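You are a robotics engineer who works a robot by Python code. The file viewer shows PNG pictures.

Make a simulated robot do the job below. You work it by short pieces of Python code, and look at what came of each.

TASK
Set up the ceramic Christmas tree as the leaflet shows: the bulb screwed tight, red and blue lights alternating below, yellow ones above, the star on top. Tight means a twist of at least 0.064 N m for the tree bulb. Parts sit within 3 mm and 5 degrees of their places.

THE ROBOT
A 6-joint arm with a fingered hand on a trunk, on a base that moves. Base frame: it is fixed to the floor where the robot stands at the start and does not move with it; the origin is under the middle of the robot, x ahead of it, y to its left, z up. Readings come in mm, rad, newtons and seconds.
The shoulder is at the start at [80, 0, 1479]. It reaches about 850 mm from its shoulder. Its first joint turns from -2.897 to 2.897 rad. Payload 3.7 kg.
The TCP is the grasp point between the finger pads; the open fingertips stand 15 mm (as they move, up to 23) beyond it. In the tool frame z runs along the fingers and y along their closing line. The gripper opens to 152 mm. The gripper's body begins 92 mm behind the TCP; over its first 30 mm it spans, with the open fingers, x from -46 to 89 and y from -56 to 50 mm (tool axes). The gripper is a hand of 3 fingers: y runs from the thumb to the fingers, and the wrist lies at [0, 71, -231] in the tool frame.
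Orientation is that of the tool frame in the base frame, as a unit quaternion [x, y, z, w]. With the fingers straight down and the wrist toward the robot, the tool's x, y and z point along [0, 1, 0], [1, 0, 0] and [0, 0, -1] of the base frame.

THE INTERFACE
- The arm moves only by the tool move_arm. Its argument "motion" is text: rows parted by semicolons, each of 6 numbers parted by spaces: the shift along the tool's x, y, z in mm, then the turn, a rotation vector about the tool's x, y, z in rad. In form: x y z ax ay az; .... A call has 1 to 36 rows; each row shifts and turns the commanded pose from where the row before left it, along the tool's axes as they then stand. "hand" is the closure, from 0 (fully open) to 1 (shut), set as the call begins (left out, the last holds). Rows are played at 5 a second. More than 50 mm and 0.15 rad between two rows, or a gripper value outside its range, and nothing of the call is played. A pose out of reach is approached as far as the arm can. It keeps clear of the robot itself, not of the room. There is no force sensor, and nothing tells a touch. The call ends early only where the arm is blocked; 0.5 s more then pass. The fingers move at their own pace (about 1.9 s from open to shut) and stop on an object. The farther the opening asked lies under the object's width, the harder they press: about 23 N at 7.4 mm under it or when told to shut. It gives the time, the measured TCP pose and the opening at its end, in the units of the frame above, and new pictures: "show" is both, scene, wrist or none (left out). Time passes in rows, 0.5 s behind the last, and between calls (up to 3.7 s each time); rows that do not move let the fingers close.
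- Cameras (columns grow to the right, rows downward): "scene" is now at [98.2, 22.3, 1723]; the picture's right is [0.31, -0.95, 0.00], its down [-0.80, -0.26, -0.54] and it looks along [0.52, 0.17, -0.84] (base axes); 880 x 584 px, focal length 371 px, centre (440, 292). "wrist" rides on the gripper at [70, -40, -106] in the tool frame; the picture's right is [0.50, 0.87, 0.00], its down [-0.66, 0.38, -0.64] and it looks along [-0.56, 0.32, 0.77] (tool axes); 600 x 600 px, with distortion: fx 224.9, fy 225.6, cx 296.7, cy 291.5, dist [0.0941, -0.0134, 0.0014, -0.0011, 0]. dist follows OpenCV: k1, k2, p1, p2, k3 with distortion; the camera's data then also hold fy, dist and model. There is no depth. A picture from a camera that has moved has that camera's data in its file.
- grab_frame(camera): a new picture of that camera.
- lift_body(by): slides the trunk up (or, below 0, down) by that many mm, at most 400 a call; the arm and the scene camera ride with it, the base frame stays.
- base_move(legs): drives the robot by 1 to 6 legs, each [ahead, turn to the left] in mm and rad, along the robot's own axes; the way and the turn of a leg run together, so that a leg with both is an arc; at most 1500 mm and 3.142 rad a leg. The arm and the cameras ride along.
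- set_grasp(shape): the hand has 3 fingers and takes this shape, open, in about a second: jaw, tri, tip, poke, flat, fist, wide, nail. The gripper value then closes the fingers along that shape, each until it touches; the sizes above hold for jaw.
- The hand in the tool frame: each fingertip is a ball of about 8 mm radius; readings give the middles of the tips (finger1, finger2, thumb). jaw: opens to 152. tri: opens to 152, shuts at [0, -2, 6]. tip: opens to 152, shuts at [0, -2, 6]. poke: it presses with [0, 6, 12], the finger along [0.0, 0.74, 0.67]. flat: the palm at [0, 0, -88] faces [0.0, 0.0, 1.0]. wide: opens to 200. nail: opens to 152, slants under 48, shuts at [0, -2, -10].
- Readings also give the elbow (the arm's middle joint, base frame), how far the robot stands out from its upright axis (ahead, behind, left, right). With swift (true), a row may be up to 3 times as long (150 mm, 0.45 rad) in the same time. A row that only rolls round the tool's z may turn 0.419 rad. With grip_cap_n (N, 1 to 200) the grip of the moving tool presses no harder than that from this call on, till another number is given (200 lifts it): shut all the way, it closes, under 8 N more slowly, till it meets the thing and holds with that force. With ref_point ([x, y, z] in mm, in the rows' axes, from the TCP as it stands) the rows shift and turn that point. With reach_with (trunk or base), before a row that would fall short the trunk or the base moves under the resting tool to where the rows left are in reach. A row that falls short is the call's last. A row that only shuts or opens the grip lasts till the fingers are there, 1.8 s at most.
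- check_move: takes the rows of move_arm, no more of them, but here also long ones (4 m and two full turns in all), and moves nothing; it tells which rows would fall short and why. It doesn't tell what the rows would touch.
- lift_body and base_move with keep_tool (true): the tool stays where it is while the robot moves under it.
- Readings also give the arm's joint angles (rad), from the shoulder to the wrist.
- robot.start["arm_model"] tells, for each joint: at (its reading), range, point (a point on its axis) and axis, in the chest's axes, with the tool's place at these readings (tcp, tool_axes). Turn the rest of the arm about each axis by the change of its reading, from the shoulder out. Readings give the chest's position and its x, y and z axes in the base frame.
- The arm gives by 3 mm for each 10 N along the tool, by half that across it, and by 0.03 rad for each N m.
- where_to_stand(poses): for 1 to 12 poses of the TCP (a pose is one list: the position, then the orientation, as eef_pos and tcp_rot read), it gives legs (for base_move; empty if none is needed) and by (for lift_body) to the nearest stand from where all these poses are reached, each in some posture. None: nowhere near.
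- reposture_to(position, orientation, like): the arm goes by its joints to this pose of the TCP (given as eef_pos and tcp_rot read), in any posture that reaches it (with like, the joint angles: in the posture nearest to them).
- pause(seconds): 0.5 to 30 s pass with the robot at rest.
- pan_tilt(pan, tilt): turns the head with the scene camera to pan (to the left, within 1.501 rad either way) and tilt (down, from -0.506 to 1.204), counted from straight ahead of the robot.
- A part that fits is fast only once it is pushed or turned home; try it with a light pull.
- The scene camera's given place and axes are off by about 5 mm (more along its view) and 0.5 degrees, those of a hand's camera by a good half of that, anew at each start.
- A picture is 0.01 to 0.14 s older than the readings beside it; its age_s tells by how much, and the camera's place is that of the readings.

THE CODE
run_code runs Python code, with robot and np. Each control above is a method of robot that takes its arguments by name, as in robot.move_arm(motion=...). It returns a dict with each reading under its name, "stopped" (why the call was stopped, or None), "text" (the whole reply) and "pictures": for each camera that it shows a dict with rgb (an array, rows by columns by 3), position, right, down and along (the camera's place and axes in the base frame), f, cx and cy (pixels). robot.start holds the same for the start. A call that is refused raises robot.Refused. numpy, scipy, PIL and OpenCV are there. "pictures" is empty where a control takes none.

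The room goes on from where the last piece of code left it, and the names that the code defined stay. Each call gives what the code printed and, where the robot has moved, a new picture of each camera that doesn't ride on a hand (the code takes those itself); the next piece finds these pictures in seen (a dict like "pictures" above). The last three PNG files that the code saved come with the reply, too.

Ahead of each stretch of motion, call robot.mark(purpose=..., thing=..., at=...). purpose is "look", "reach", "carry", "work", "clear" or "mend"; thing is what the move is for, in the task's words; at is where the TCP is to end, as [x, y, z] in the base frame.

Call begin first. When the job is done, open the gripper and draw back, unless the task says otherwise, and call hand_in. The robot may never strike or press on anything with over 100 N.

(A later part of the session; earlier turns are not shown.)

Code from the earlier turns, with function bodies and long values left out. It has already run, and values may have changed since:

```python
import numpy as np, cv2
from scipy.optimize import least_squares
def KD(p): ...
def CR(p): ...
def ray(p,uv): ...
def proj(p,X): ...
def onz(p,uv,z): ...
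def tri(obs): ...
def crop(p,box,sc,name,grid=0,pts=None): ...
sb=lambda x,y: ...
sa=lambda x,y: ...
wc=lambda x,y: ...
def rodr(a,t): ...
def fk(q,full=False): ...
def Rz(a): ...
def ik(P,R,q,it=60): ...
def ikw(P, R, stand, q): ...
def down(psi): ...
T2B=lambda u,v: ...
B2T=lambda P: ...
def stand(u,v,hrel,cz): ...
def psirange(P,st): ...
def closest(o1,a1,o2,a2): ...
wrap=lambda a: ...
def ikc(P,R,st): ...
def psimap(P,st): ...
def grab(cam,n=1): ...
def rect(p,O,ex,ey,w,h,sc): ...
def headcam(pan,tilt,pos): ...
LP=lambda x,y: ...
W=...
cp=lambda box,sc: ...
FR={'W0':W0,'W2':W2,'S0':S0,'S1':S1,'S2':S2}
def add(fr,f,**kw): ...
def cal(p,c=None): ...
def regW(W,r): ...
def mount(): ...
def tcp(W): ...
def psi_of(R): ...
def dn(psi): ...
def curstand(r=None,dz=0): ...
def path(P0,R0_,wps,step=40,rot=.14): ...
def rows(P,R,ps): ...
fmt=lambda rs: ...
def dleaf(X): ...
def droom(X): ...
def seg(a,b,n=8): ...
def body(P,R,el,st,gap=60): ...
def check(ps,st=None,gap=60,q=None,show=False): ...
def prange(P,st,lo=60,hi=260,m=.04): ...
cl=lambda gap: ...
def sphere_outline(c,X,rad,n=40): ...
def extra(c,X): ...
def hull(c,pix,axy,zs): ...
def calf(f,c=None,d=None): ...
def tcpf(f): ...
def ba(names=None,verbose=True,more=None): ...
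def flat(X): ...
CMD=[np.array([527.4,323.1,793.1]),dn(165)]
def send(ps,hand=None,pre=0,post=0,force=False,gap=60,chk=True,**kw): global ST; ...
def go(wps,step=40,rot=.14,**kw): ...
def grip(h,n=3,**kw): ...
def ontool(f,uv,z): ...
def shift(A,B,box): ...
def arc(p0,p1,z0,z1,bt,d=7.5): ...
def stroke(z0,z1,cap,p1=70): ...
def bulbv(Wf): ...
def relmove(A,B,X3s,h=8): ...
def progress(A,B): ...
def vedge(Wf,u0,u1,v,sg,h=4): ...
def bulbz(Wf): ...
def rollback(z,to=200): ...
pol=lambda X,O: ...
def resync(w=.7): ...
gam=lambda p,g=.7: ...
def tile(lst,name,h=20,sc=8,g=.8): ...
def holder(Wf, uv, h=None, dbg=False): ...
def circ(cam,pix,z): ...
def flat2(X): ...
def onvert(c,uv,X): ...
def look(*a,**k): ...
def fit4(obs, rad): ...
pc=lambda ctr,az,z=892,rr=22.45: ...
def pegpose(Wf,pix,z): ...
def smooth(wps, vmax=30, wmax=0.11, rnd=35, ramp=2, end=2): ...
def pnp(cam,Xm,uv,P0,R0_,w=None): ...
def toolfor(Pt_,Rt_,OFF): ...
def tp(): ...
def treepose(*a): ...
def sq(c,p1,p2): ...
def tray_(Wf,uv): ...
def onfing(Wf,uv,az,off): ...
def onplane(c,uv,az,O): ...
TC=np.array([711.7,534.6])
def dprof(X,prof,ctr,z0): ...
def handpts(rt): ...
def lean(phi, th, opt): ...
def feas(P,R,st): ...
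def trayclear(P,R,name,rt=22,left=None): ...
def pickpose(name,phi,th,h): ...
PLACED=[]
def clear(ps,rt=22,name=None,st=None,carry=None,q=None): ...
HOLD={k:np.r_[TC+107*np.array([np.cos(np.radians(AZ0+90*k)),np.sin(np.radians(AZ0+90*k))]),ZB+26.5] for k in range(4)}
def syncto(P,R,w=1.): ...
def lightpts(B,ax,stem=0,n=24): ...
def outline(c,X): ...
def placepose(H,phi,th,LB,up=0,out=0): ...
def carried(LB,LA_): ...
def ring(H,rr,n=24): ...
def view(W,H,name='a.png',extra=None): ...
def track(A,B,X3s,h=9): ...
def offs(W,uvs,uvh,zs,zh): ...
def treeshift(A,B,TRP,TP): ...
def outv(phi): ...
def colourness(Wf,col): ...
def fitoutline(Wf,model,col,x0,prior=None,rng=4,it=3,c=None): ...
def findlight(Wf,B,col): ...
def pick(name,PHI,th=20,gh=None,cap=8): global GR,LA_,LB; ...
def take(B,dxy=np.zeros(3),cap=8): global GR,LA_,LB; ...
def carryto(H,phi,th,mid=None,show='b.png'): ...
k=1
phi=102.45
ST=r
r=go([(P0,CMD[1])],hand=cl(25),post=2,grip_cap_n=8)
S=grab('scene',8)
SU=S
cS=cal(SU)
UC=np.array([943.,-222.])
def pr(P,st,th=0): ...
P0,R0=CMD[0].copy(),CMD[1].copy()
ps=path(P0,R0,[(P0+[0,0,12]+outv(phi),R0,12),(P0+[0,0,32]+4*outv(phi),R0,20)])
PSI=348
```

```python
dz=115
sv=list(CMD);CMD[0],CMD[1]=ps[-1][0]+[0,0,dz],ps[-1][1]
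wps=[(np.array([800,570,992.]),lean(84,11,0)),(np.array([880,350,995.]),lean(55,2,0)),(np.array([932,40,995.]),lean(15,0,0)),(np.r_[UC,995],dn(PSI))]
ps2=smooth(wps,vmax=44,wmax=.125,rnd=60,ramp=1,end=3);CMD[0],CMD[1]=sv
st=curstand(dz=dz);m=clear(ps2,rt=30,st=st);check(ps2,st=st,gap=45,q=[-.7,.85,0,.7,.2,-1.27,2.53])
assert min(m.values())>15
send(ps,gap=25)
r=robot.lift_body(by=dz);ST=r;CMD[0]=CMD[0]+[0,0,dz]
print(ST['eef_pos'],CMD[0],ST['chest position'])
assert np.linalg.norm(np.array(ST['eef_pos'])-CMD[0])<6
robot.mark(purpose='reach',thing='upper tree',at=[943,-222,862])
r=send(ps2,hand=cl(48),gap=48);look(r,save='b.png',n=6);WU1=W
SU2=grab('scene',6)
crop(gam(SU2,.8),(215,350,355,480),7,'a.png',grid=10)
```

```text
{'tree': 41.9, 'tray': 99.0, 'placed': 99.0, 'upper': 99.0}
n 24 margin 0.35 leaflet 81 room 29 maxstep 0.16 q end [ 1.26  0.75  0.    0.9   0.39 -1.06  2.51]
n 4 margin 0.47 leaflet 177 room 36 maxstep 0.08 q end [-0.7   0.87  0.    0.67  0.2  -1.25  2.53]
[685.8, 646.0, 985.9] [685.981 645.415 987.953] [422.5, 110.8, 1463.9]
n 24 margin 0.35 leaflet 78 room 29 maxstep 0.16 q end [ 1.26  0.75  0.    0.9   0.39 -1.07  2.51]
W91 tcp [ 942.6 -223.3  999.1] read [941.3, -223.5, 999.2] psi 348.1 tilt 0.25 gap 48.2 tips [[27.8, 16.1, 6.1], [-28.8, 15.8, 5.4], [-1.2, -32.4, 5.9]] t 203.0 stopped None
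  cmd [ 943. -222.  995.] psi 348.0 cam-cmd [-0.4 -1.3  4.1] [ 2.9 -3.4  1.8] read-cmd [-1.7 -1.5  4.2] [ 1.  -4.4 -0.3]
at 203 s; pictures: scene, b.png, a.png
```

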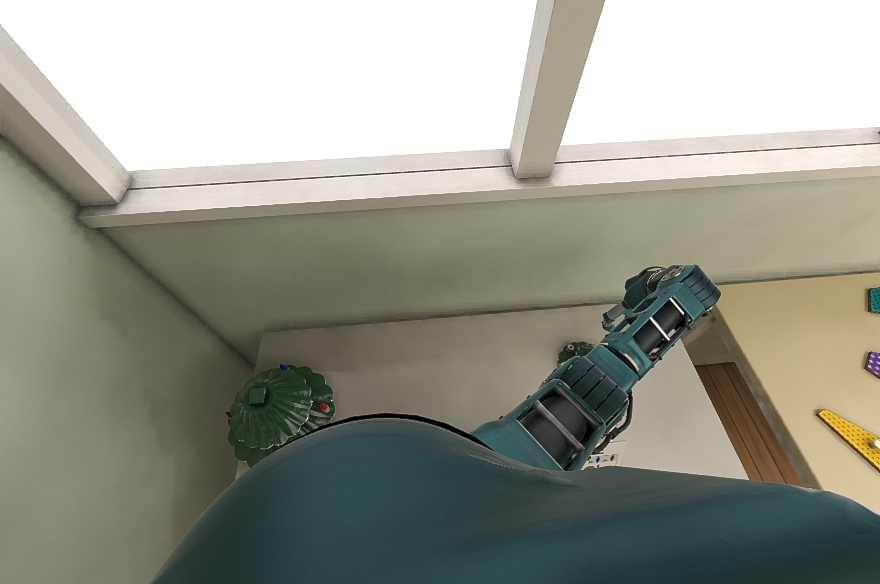

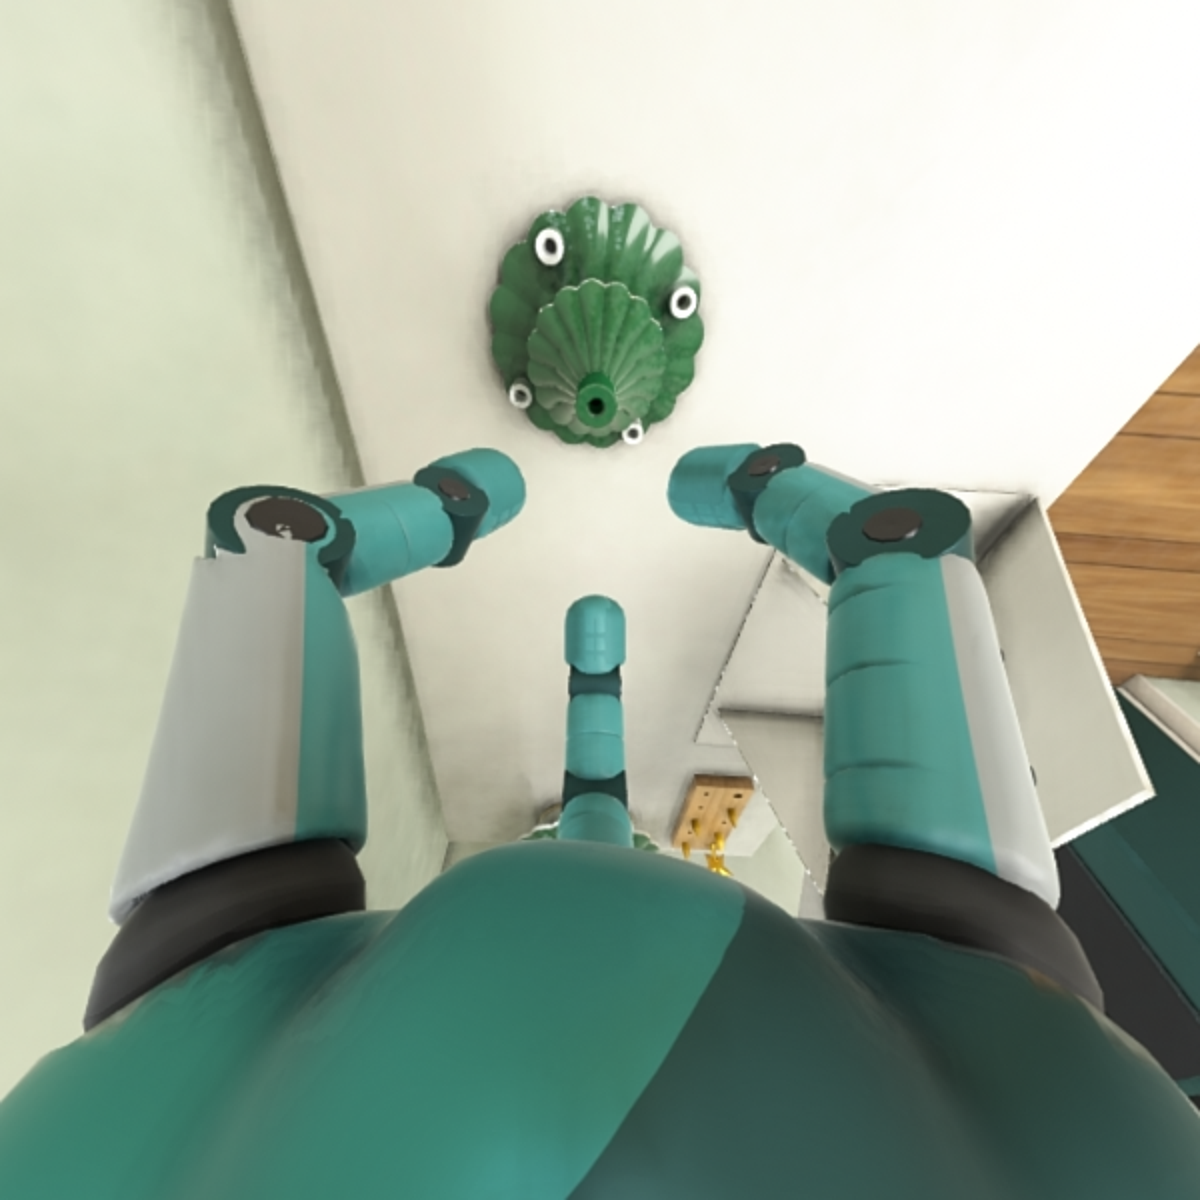

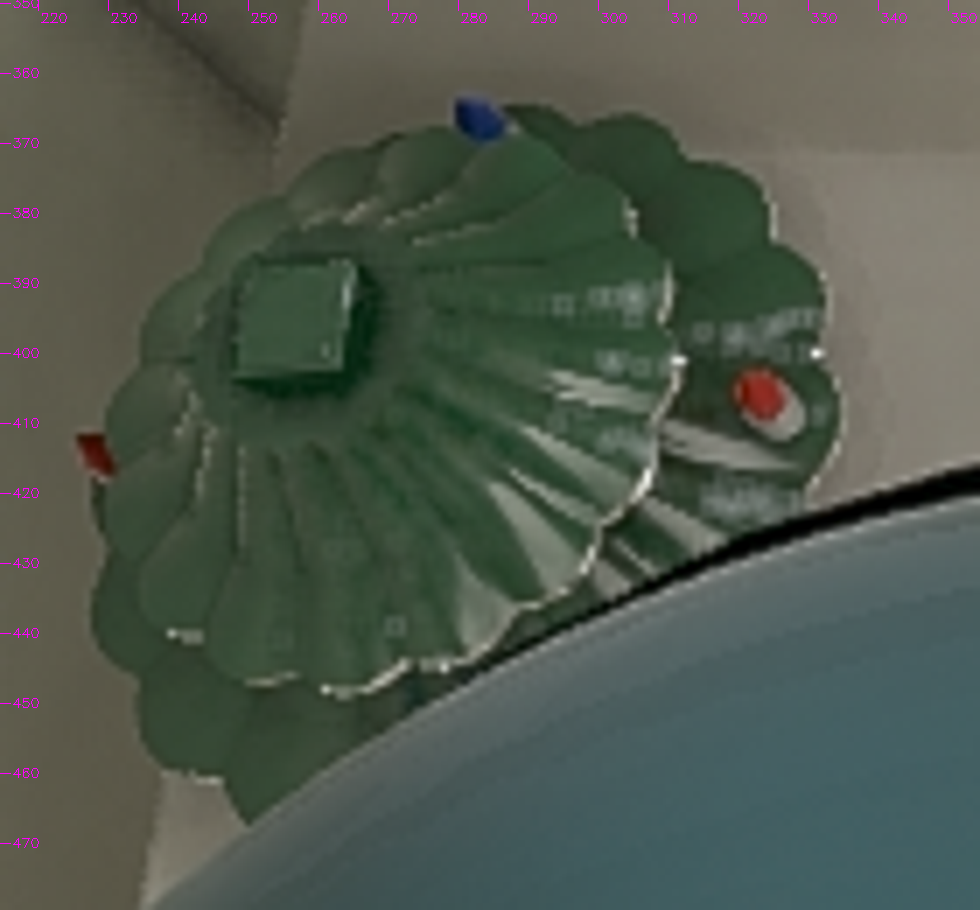

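```python
crop(gam(WU1,.9),(235,90,365,230),7,'a.png',grid=10)
r=robot.lift_body(by=-95);ST=r;CMD[0]=CMD[0]+[0,0,-95]
look(r,save=None,n=6);WU2=W;print(ST['chest position'])
crop(gam(WU2,.9),(205,100,390,285),5.5,'b.png',grid=10)
```

```text
W92 tcp [ 942.3 -221.5  904.8] read [942.6, -221.7, 903.5] psi 348.1 tilt 0.16 gap 48.2 tips [[27.8, 16.1, 6.1], [-28.8, 15.8, 5.4], [-1.2, -32.4, 5.9]] t 204.7 stopped None
  cmd [ 943. -222.  900.] psi 348.0 cam-cmd [-0.7  0.5  4.8] [-0.3 -2.7  2. ] read-cmd [-0.4  0.3  3.5] [-0.3 -2.8  2.5]
[422.1, 109.1, 1369.9]
at 205 s; pictures: scene, a.png, b.png
```

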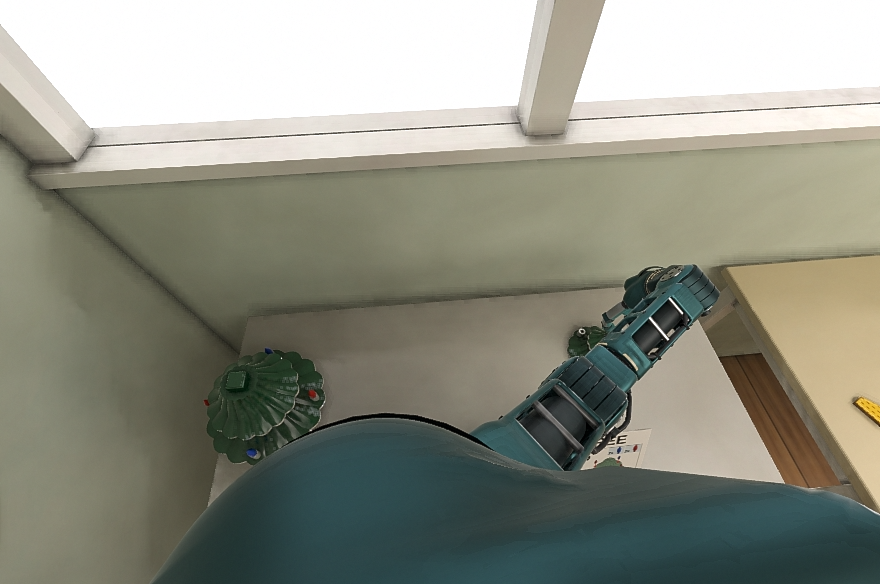

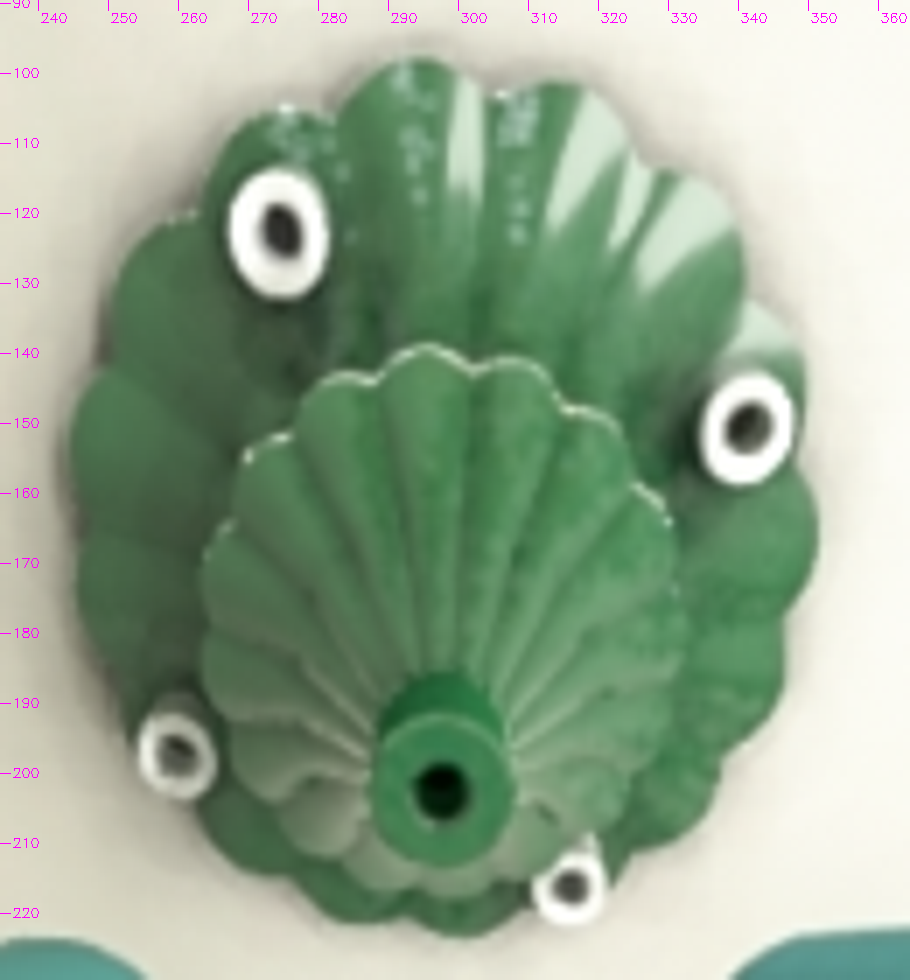

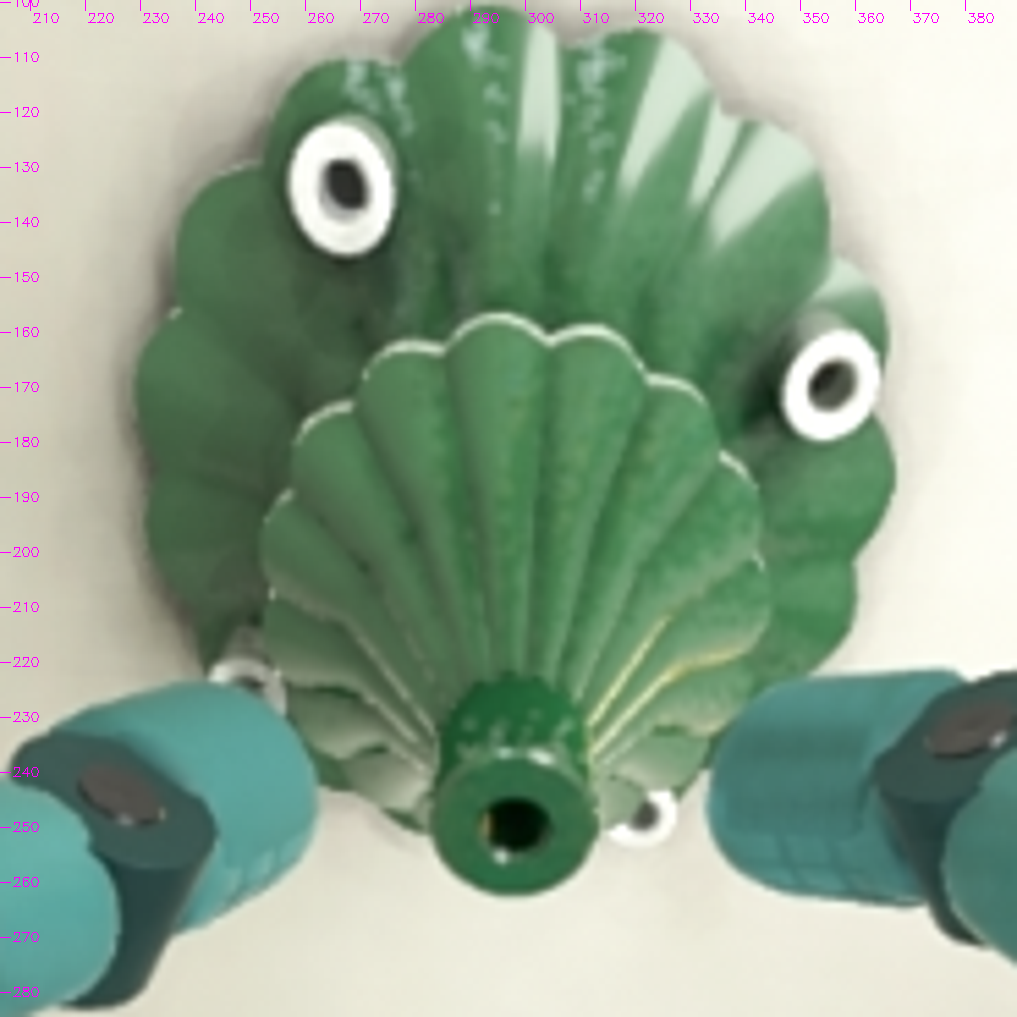

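```python
c1,c2=calf(WU1),calf(WU2)
def ell(Wf,uv,h):
    p=holder(Wf,uv,h);return p
obs=[]
for c,Wf,lst in((c1,WU1,{3:(274.4,122.8),2:(341.3,150.8),0:(259.8,197.3),1:(315.9,216.2),'t':(297.6,202.4)}),(c2,WU2,{3:(266.6,133.9),2:(355.3,169.4),1:(320.8,248.0),'t':(297.9,249.2)}),(cS,SU,{0:(584.3,327.6),1:(587.3,360.0),2:(625.0,363.9),'t':(621.3,325.7)})):
    for k_,uv in lst.items(): obs.append((c,k_,np.array(uv)))
def umodel(x,k_):
    if k_=='t': return np.r_[x[:2],x[5]]
    a=x[2]+k_*np.pi/2;return np.r_[x[:2]+x[3]*np.array([np.cos(a),np.sin(a)]),x[4]]
def res(x):
    out=[]
    for c,k_,uv in obs:
        i=0 if c is c1 else 1 if c is c2 else 2
        out+=list((np.ravel(proj(c,umodel(x,k_)+x[6+3*i:9+3*i]))-uv)/.3)
    return np.r_[out,x[6:12]/1.,x[12:15]/3.]
s=least_squares(res,np.r_[943,-222,np.pi/4,62.5,768,866,np.zeros(9)]);print(s.x.round(2),np.degrees(s.x[2]),(s.fun*.3).round(1))
J=s.jac;print(np.sqrt(np.diag(np.linalg.inv(J.T@J))).round(2))
UX=s.x.copy();ctr=s.x[:2]+s.x[9:11];zt=s.x[5]+s.x[11]
pts=np.vstack([proj(c2,ring(np.r_[ctr,zt],10.3)),proj(c2,ring(np.r_[ctr,zt-20],10.3))]+[proj(c2,ring(umodel(s.x,i)+s.x[9:12],7.85)) for i in range(4)])
crop(gam(WU2,.7),(265,205,335,275),14,'a.png',grid=10,pts=pts)
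```

```text
[ 941.02 -219.      0.78   61.05  769.23  869.59    0.36   -0.56   -0.41   -0.32    0.62    0.33   -0.37   -0.56    0.72] 44.91232702704414 [ 0.  -0.1 -0.1 -0.1  0.  -0.  -0.   0.1  0.   0.1 -0.2 -0.   0.1  0.2 -0.1 -0.3  0.1  0.  -0.1 -0.2  0.2 -0.1  0.   0.1 -0.2  0.2  0.1 -0.2 -0.1 -0.1  0.2
  0.1 -0.  -0.1  0.1]
[0.71 0.82 0.   0.41 2.06 1.52 0.7  0.71 0.84 0.7  0.71 0.84 1.76 1.76 2.27]
at 205 s; pictures: a.png
```

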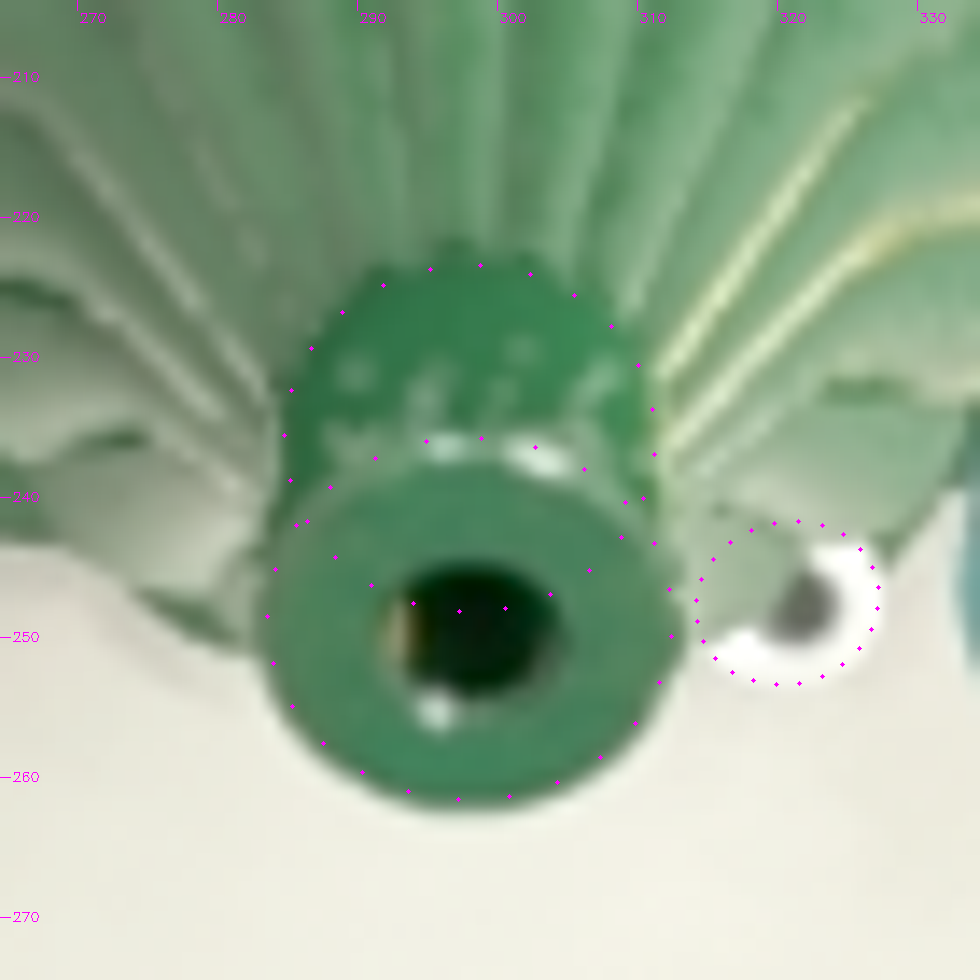

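```python
P,R=tcp(WU2);syncto(P-s.x[9:12],R,.85)
Pg=np.r_[UX[:2],863.];Rg=dn(PSI)
robot.mark(purpose='reach',thing='upper tree',at=Pg.tolist())
r=go([(Pg+[0,0,16],Rg,14),(Pg,Rg,8)],hand=cl(38))
look(r,save=None,n=6);WU3=W;c3=calf(W)
pts=np.vstack([proj(c3,ring(umodel(UX,'t'),10.7))]+[proj(c3,ring(umodel(UX,i),7.85)) for i in range(4)])
crop(gam(W,.8),(205,110,405,310),5,'a.png',grid=10,pts=pts)
```

```text
n 4 margin 0.50 leaflet 80 room 154 maxstep 0.05 q end [ 1.26  0.75  0.    0.75  0.42 -0.93  2.45]
W93 tcp [ 940.  -220.5  864.2] read [940.9, -220.3, 864.2] psi 347.6 tilt 0.26 gap 39.3 tips [[22.3, 14.1, 5.9], [-23.2, 14.3, 6.1], [-0.5, -27.8, 6.5]] t 205.9 stopped None
  cmd [ 941. -219.  863.] psi 348.0 cam-cmd [-1.  -1.5  1.2] [-3.   3.3 -6.8] read-cmd [-0.1 -1.3  1.2] [ 0.6  5.6 -5.9]
at 206 s; pictures: scene, a.png
```

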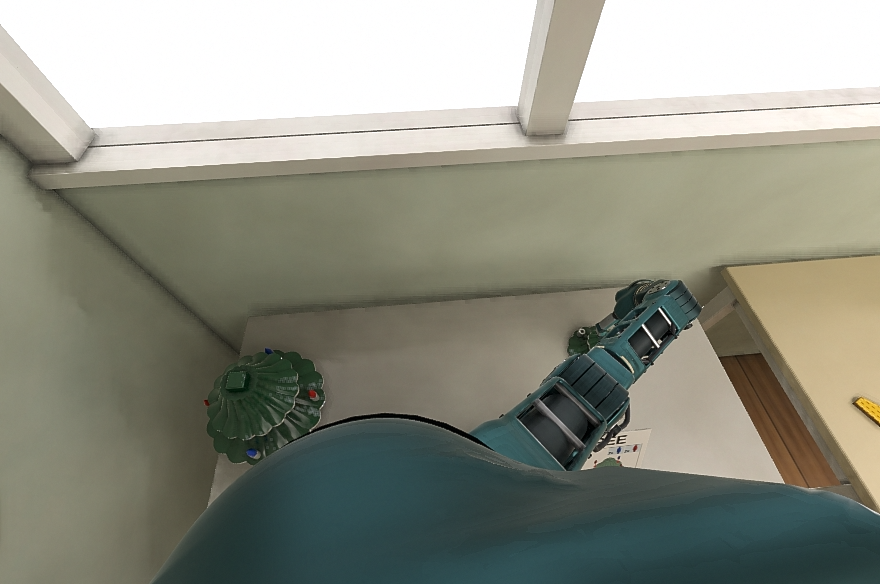

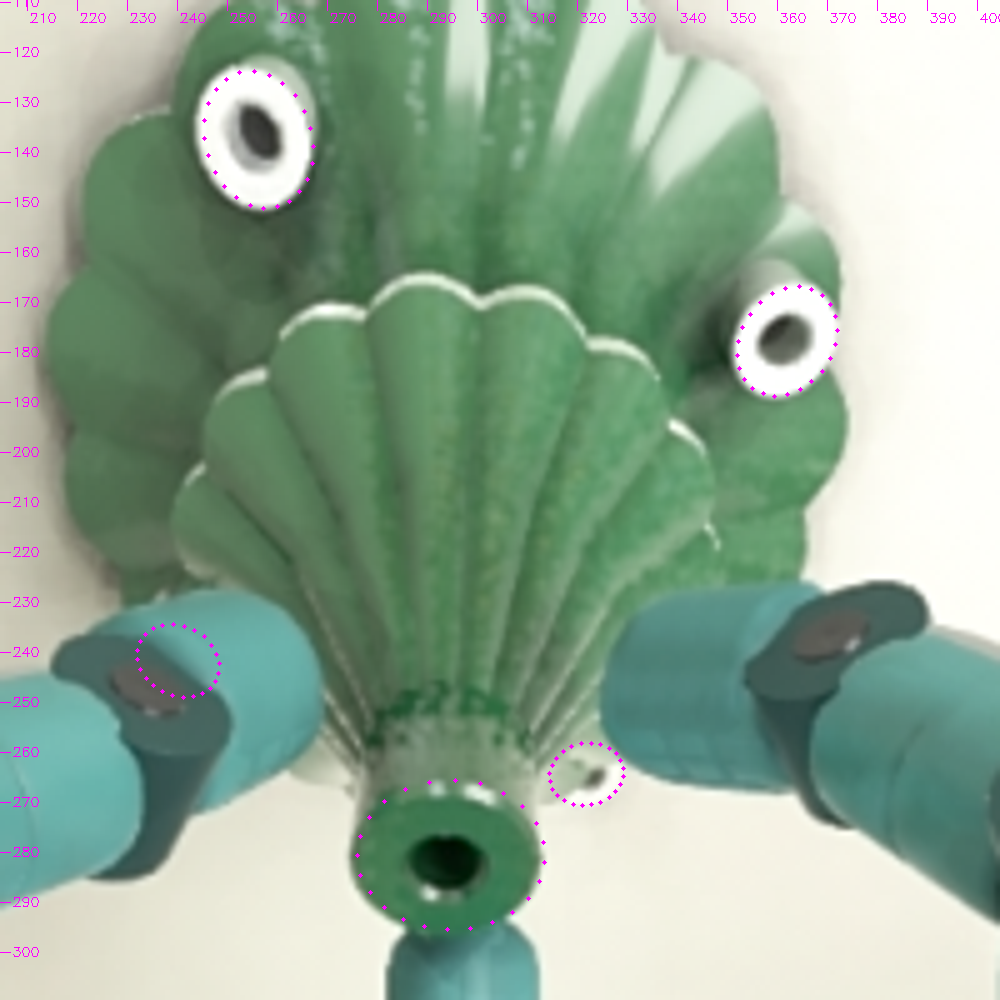

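```python
X=onz(c3,(293.8,281.8),UX[5]);P,R=tcp(W);d=np.r_[X[:2]-(P+R@[0,0,6])[:2],0];print(X,d)
r=go([(CMD[0]+d*.9+[0,0,-.5],CMD[1])],hand=1.0,post=4,grip_cap_n=18)
look(r,save=None,n=6);WU4=W;c4=calf(W)
pts=np.vstack([proj(c4,ring(umodel(UX,'t'),10.7))]+[proj(c4,ring(umodel(UX,i),7.85)) for i in range(4)])
crop(gam(W,.8),(205,110,405,310),5,'a.png',grid=10,pts=pts)
```

```text
[ 941.36  -218.46   869.588] [1.346 2.093 0.   ]
n 1 margin 0.55 leaflet 83 room 161 maxstep 0.01 q end [ 1.25  0.75  0.    0.76  0.42 -0.93  2.45]
W94 tcp [ 941.5 -218.1  862. ] read [940.4, -218.9, 861.7] psi 347.6 tilt 0.29 gap 18.3 tips [[15.4, 9.0, 6.2], [-11.1, 6.9, 5.6], [0.2, -18.0, 7.0]] t 207.4 stopped None
  cmd [ 942.2 -217.1  862.5] psi 348.0 cam-cmd [-0.8 -0.9 -0.5] [-2.3  4.4 -7.7] read-cmd [-1.8 -1.8 -0.8] [ 0.6  5.6 -5.9]
at 207 s; pictures: scene, a.png
```

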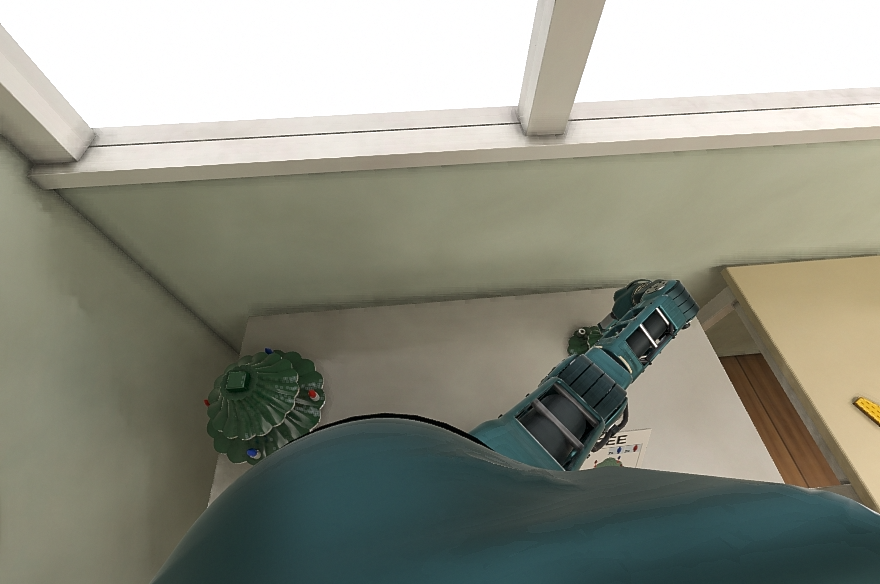

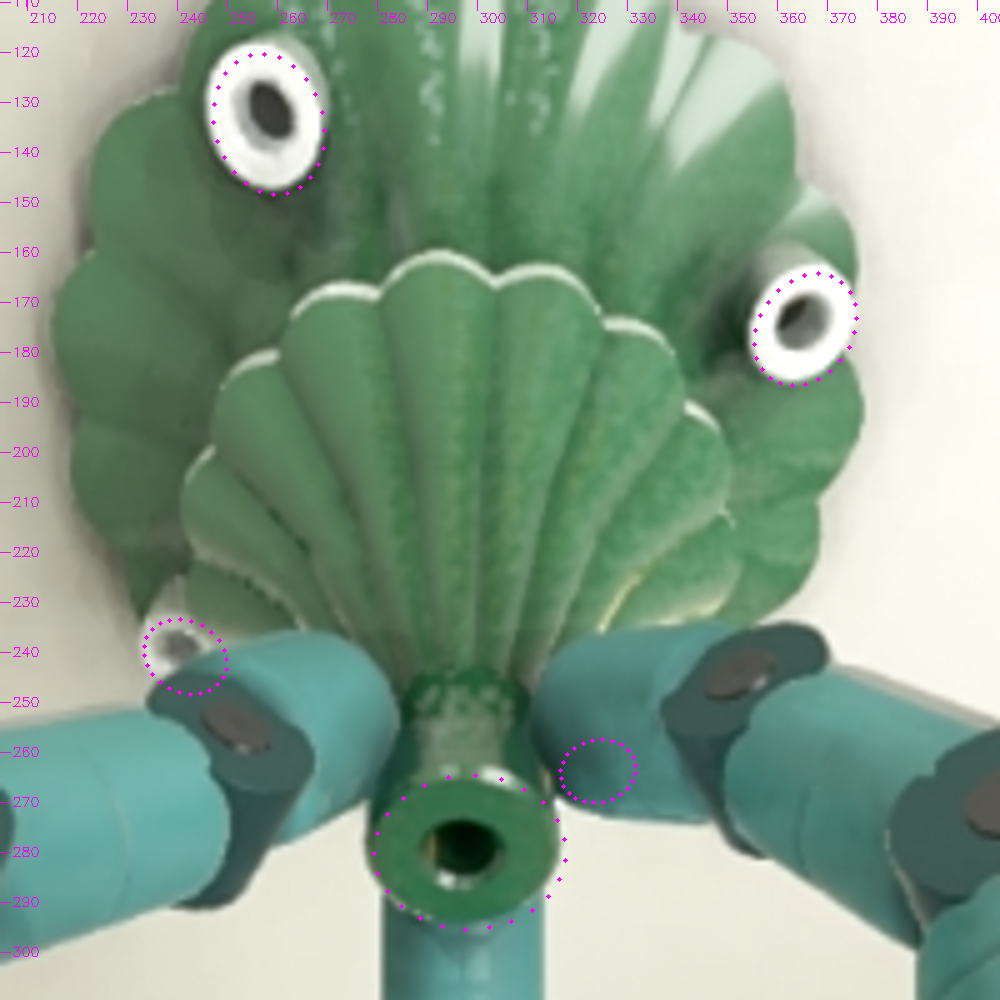

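```python
robot.mark(purpose='carry',thing='upper tree',at=[TC[0],TC[1],1049])
r=go([(CMD[0]+[0,0,14],CMD[1],7)])
look(r,save=None,n=6);WU5=W
def hol(Wf,uv,h):
    p=holder(Wf,uv,h);e=cv2.fitEllipse(p.astype(np.float32));return np.array(e[0])
for Wf in(WU4,WU5): print(hol(Wf,(257.5,132.5),20).round(2),hol(Wf,(365,174),18).round(2))
crop(gam(W,.8),(205,110,405,310),5,'a.png',grid=10)
if np.linalg.norm(hol(WU5,(257.5,132.5),20)-hol(WU4,(257.5,132.5),20))<3:
    up=ST['trunk travel left (down, up)'][1];print(up)
    r=robot.lift_body(by=up);ST=r;CMD[0]=CMD[0]+[0,0,up];look(r,save='b.png',n=6);WU6=W
    print(hol(W,(257.5,132.5),20).round(2),hol(W,(365,174),18).round(2))
```

```text
n 2 margin 0.52 leaflet 80 room 161 maxstep 0.04 q end [ 1.25  0.74  0.    0.84  0.4  -0.99  2.49]
W95 tcp [ 942.3 -217.2  875.3] read [940.7, -218.1, 876.0] psi 347.5 tilt 0.25 gap 18.4 tips [[14.2, 7.2, 5.8], [-11.7, 7.2, 5.1], [-0.1, -16.5, 5.9]] t 208.3 stopped None
  cmd [ 942.2 -217.1  876.5] psi 348.0 cam-cmd [ 0.  -0.1 -1.2] [ 0.6  4.4 -9. ] read-cmd [-1.5 -1.  -0.5] [ 0.6  5.6 -5.9]
[257.46 132.27] [383.35 173.73]
[255.24 138.42] [383.93 173.95]
at 208 s; pictures: scene, a.png
```

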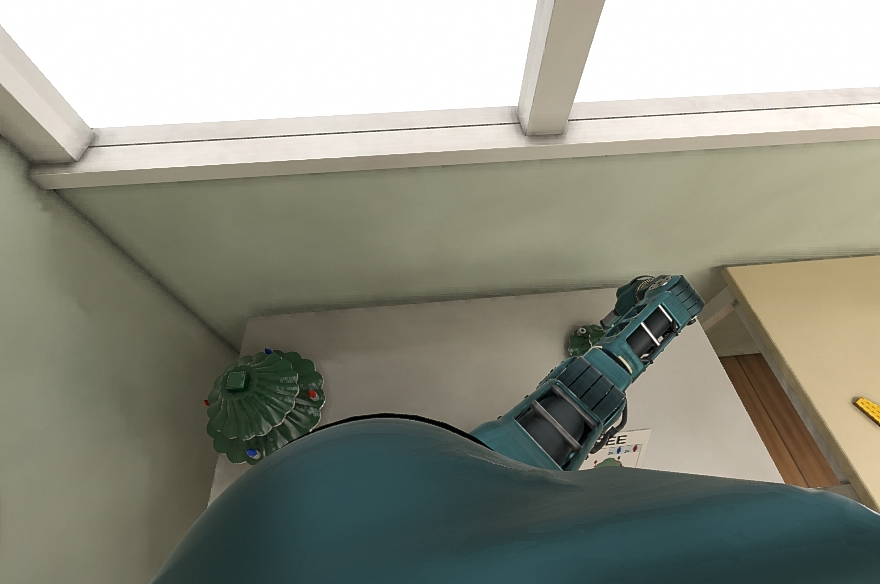

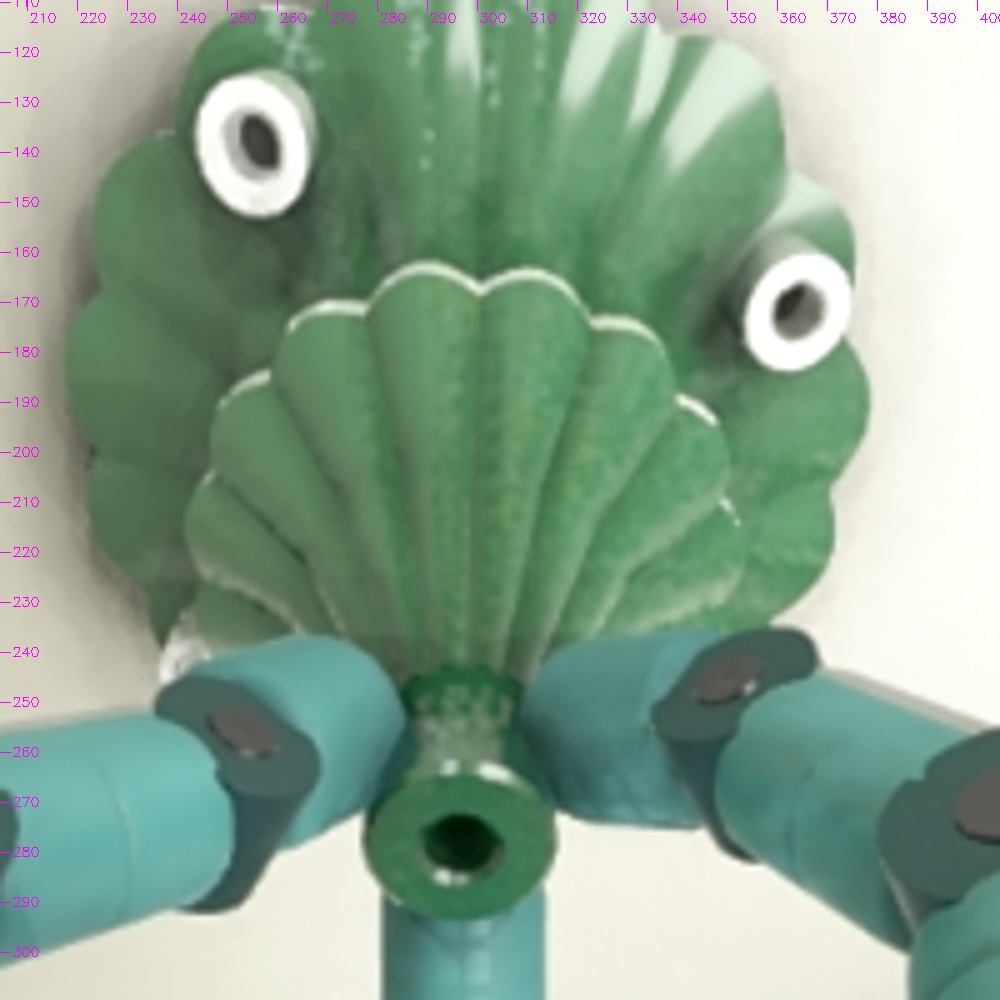

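```python
up=ST['trunk travel left (down, up)'][1];print(up)
r=robot.lift_body(by=up);ST=r;CMD[0]=CMD[0]+[0,0,up];look(r,save=None,n=8);WU6=W
print(hol(W,(255.2,138.4),20).round(2))
crop(gam(W,.8),(205,90,405,310),5,'a.png',grid=10)
crop(gam(WU4,.8),(205,90,405,310),5,'b.png',grid=10)
```

```text
110.0
W96 tcp [ 942.7 -219.3  986.3] read [942.2, -218.2, 985.1] psi 347.7 tilt 0.23 gap 18.4 tips [[14.2, 7.2, 5.8], [-11.7, 7.2, 5.1], [-0.1, -16.5, 5.9]] t 210.2 stopped None
  cmd [ 942.2 -217.1  986.5] psi 348.0 cam-cmd [ 0.5 -2.2 -0.2] [-2.5  3.2 -5.8] read-cmd [-0.  -1.1 -1.4] [ 0.6  5.6 -5.9]
[254.69 135.06]
at 210 s; pictures: scene, a.png, b.png
```

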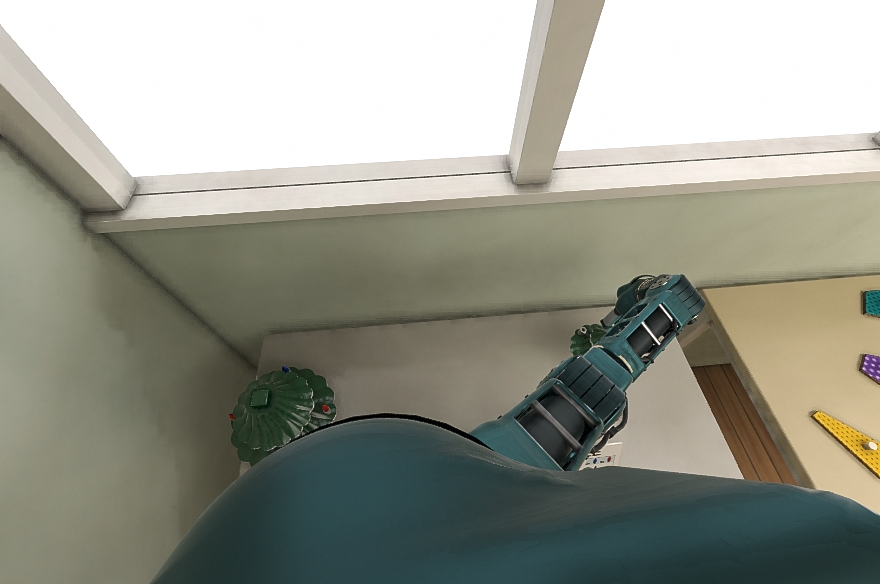

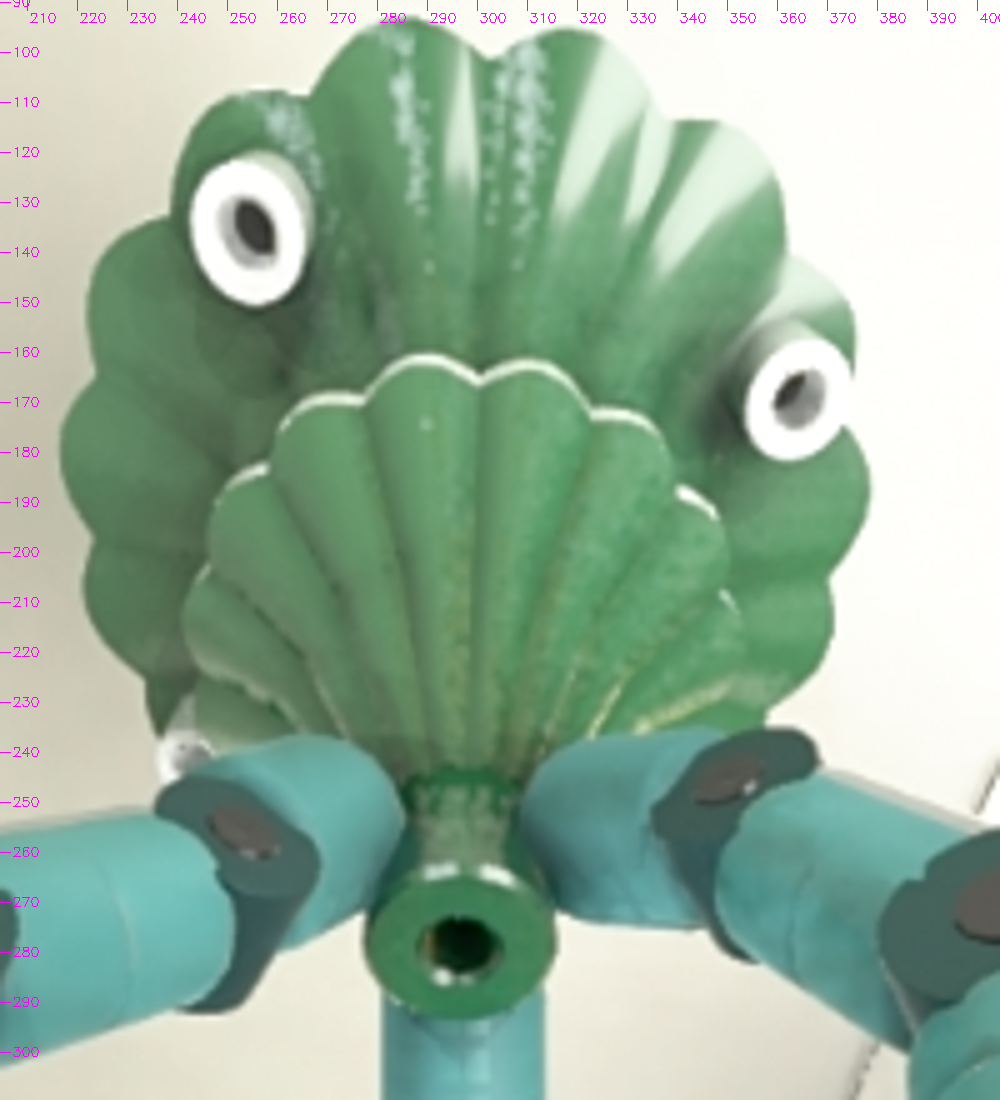

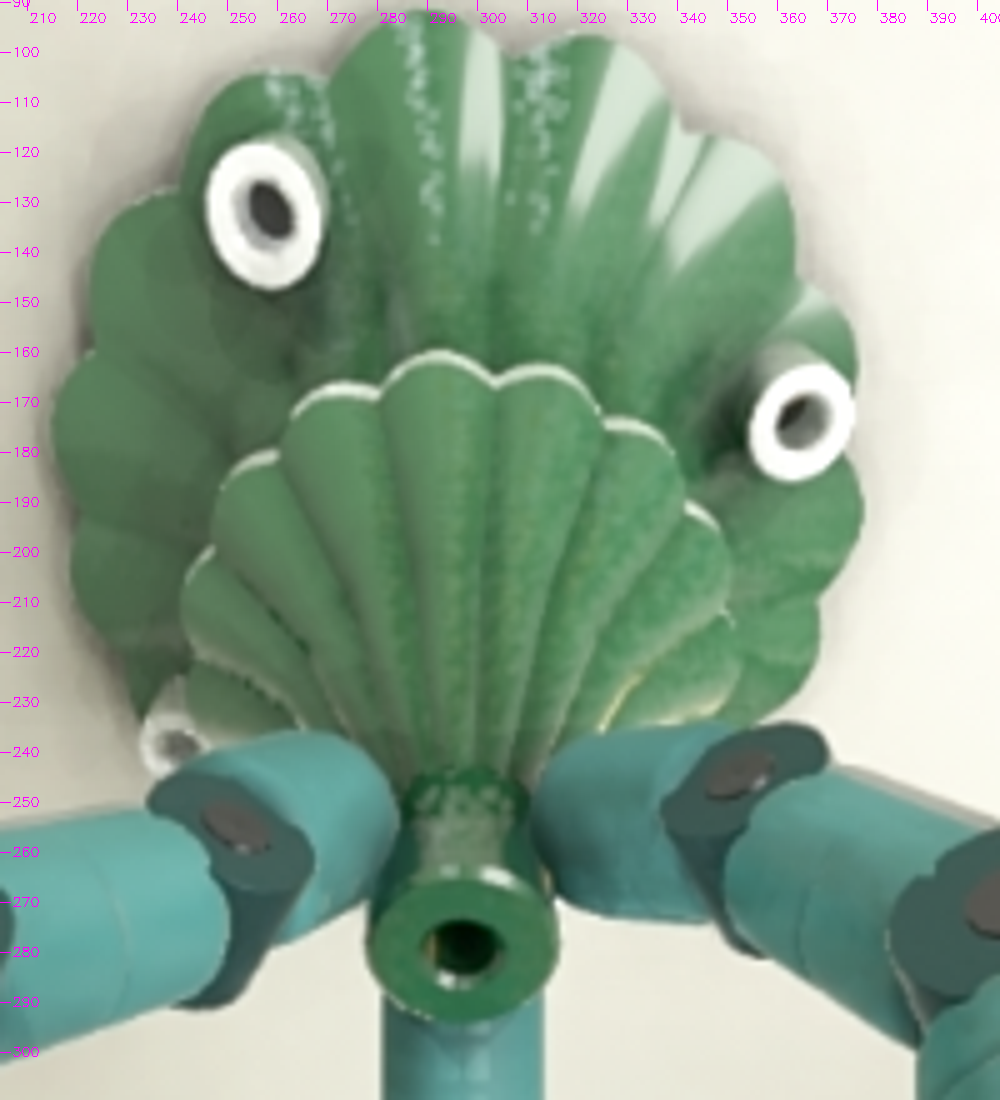

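```python
c4=calf(WU4)
# tree pose in that frame: upright, standing on the table
Xm=[umodel(UX,3),umodel(UX,2),umodel(UX,'t')];uv4=[(257.46,132.27),(364.5,174.0),(297.1,278.6)]
f=lambda x:np.ravel(proj(c4,(np.array(Xm)-np.r_[UX[:2],0])@Rz(x[3]).T+np.r_[UX[:2],0]+x[:3])-uv4)
s4=least_squares(f,np.zeros(4));print(s4.x.round(3),s4.fun.round(2))
O4=np.r_[UX[:2],744.]+s4.x[:3];A4=UX[2]+s4.x[3]
def fitnotch(uvs,r0,z0):
    X=np.array([onz(c4,u,z0) for u in uvs]);a=np.arctan2(*(X[:,:2]-O4[:2]).T[::-1]);n=np.round((a-A4-np.pi/16)/(np.pi/8));aa=A4+np.pi/16+n*np.pi/8
    m=lambda x:np.c_[O4[0]+x[0]*np.cos(aa),O4[1]+x[0]*np.sin(aa),x[1]+0*aa]
    s_=least_squares(lambda x:np.ravel(proj(c4,m(x))-uvs),[r0,z0]);print(s_.x.round(1),s_.fun.round(1));return s_.x
n2=[(280.9,166.7),(303.9,164.9),(325.1,172.7),(260.3,179.5),(341.5,189.5),(247.5,198.5)]
n1=[(270.5,104.8),(307.2,101.3),(240.5,127.3),(223.5,159),(368.3,209.5),(219.8,194.5)]
t2=fitnotch(n2,40,790);t1=fitnotch(n1,72,747)
UF=[(uv4[0],769.2+s4.x[2],15),(uv4[1],769.2+s4.x[2],11),(uv4[2],UX[5]+s4.x[2],11)]+[(u,t2[1],9) for u in n2[:4]]+[(u,t1[1],9) for u in (n1[0],n1[2],n1[3],n1[4])]
UM=np.array([Rz(-A4)@(onz(c4,u,z)-O4) for u,z,h in UF])
def tmatch(A,B,u,h,guess,rng=8):
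    g=lambda I:cv2.GaussianBlur(I['rgb'].astype(np.float32).mean(2),(0,0),.7)
    a,b=g(A),g(B);sc=4
    T=cv2.resize(cv2.getRectSubPix(a,(2*h+1,2*h+1),(float(u[0]),float(u[1]))),None,fx=sc,fy=sc,interpolation=cv2.INTER_CUBIC)
    S_=cv2.resize(cv2.getRectSubPix(b,(2*(h+rng)+1,)*2,(float(guess[0]),float(guess[1]))),None,fx=sc,fy=sc,interpolation=cv2.INTER_CUBIC)
    m=cv2.matchTemplate(S_,T,cv2.TM_CCOEFF_NORMED);_,v,_,l=cv2.minMaxLoc(m);return np.array(guess)+np.array(l)/sc-rng,v
P4,R4=tcp(WU4);UOFF=(R4.T@(O4-P4),R4.T@Rz(A4))
def upose(Wf,OFF,use=None,ref=WU4):
    c=calf(Wf);P,R=tcp(Wf);P0,R0_=P+R@OFF[0],R@OFF[1]
    for rng in(7,3):
        g=proj(c,P0+UM@R0_.T);mm=[tmatch(ref,Wf,u,h,gg,rng) for (u,z,h),gg in zip(UF,g)]
        w=np.array([(1 if i<3 else .5)*(v>.75)*(use is None or i in use) for i,(u,v) in enumerate(mm)])
        P0,R0_,e,sd=pnp(c,UM,[m[0] for m in mm],P0,R0_,w)
    O=(R.T@(P0-P),R.T@R0_)
    print('bottom',P0.round(1),'az %.2f'%(np.degrees(np.arctan2(R0_[1,0],R0_[0,0]))%90),'axis deg',np.degrees(R0_[:2,2]).round(2),'in tool',O[0].round(1),'n',int((w>0).sum()),'err',np.abs(e).max(),[round(m[1],2) for m in mm])
    return P0,R0_,O
for Wf in(WU4,WU5,WU6): Pu,Ru,O=upose(Wf,UOFF)
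for i in range(3):
    Wn=grab('wrist',2);Pu,Ru,O=upose(Wn,O)
```

```text
[ 1.1   -0.943 -0.48  -0.003] [-0.14  0.06  0.21  0.11 -0.04 -0.12]
[ 40.8 797.7] [-1.   0.5 -0.3  0.1  0.6  0.5 -0.3 -0.3 -0.1 -0.1  0.3 -0.8]
[ 70.3 748.8] [-0.5  0.7  0.1  0.1 -0.7 -0.1 -0.5  0.1  0.1  0.9  0.6 -1.8]
bottom [ 942.1 -219.9  743.5] az 44.72 axis deg [-0.  0.] in tool [  1.3  -1.5 118.5] n 11 err 0.0 [1.0, 1.0, 1.0, 1.0, 1.0, 1.0, 1.0, 1.0, 1.0, 1.0, 1.0]
bottom [ 941.1 -217.   756.3] az 48.27 axis deg [ 1.03 -0.92] in tool [  0.    0.6 119. ] n 11 err 1.7 [0.98, 0.99, 0.98, 0.95, 0.96, 0.94, 0.95, 0.91, 0.99, 0.98, 0.99]
bottom [ 942.5 -221.5  866.3] az 48.51 axis deg [0.52 0.48] in tool [  1.8  -0.5 119.9] n 11 err 1.4 [0.99, 0.98, 0.99, 0.93, 0.95, 0.94, 0.95, 0.93, 0.87, 0.97, 0.99]
bottom [ 942.6 -221.4  866.4] az 48.42 axis deg [0.47 0.43] in tool [  1.7  -0.6 119.9] n 11 err 1.5 [0.99, 0.98, 0.99, 0.93, 0.95, 0.94, 0.95, 0.93, 0.87, 0.97, 0.99]
bottom [ 942.5 -221.4  866.4] az 48.48 axis deg [0.5  0.46] in tool [  1.7  -0.6 119.9] n 11 err 1.4 [0.99, 0.99, 0.99, 0.93, 0.95, 0.93, 0.95, 0.93, 0.88, 0.97, 0.99]
bottom [ 942.6 -221.4  866.3] az 48.43 axis deg [0.48 0.5 ] in tool [  1.7  -0.6 120. ] n 11 err 1.4 [0.99, 0.99, 0.99, 0.93, 0.95, 0.94, 0.95, 0.93, 0.89, 0.97, 0.99]
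at 210 s; pictures: none, as the robot has not moved
```

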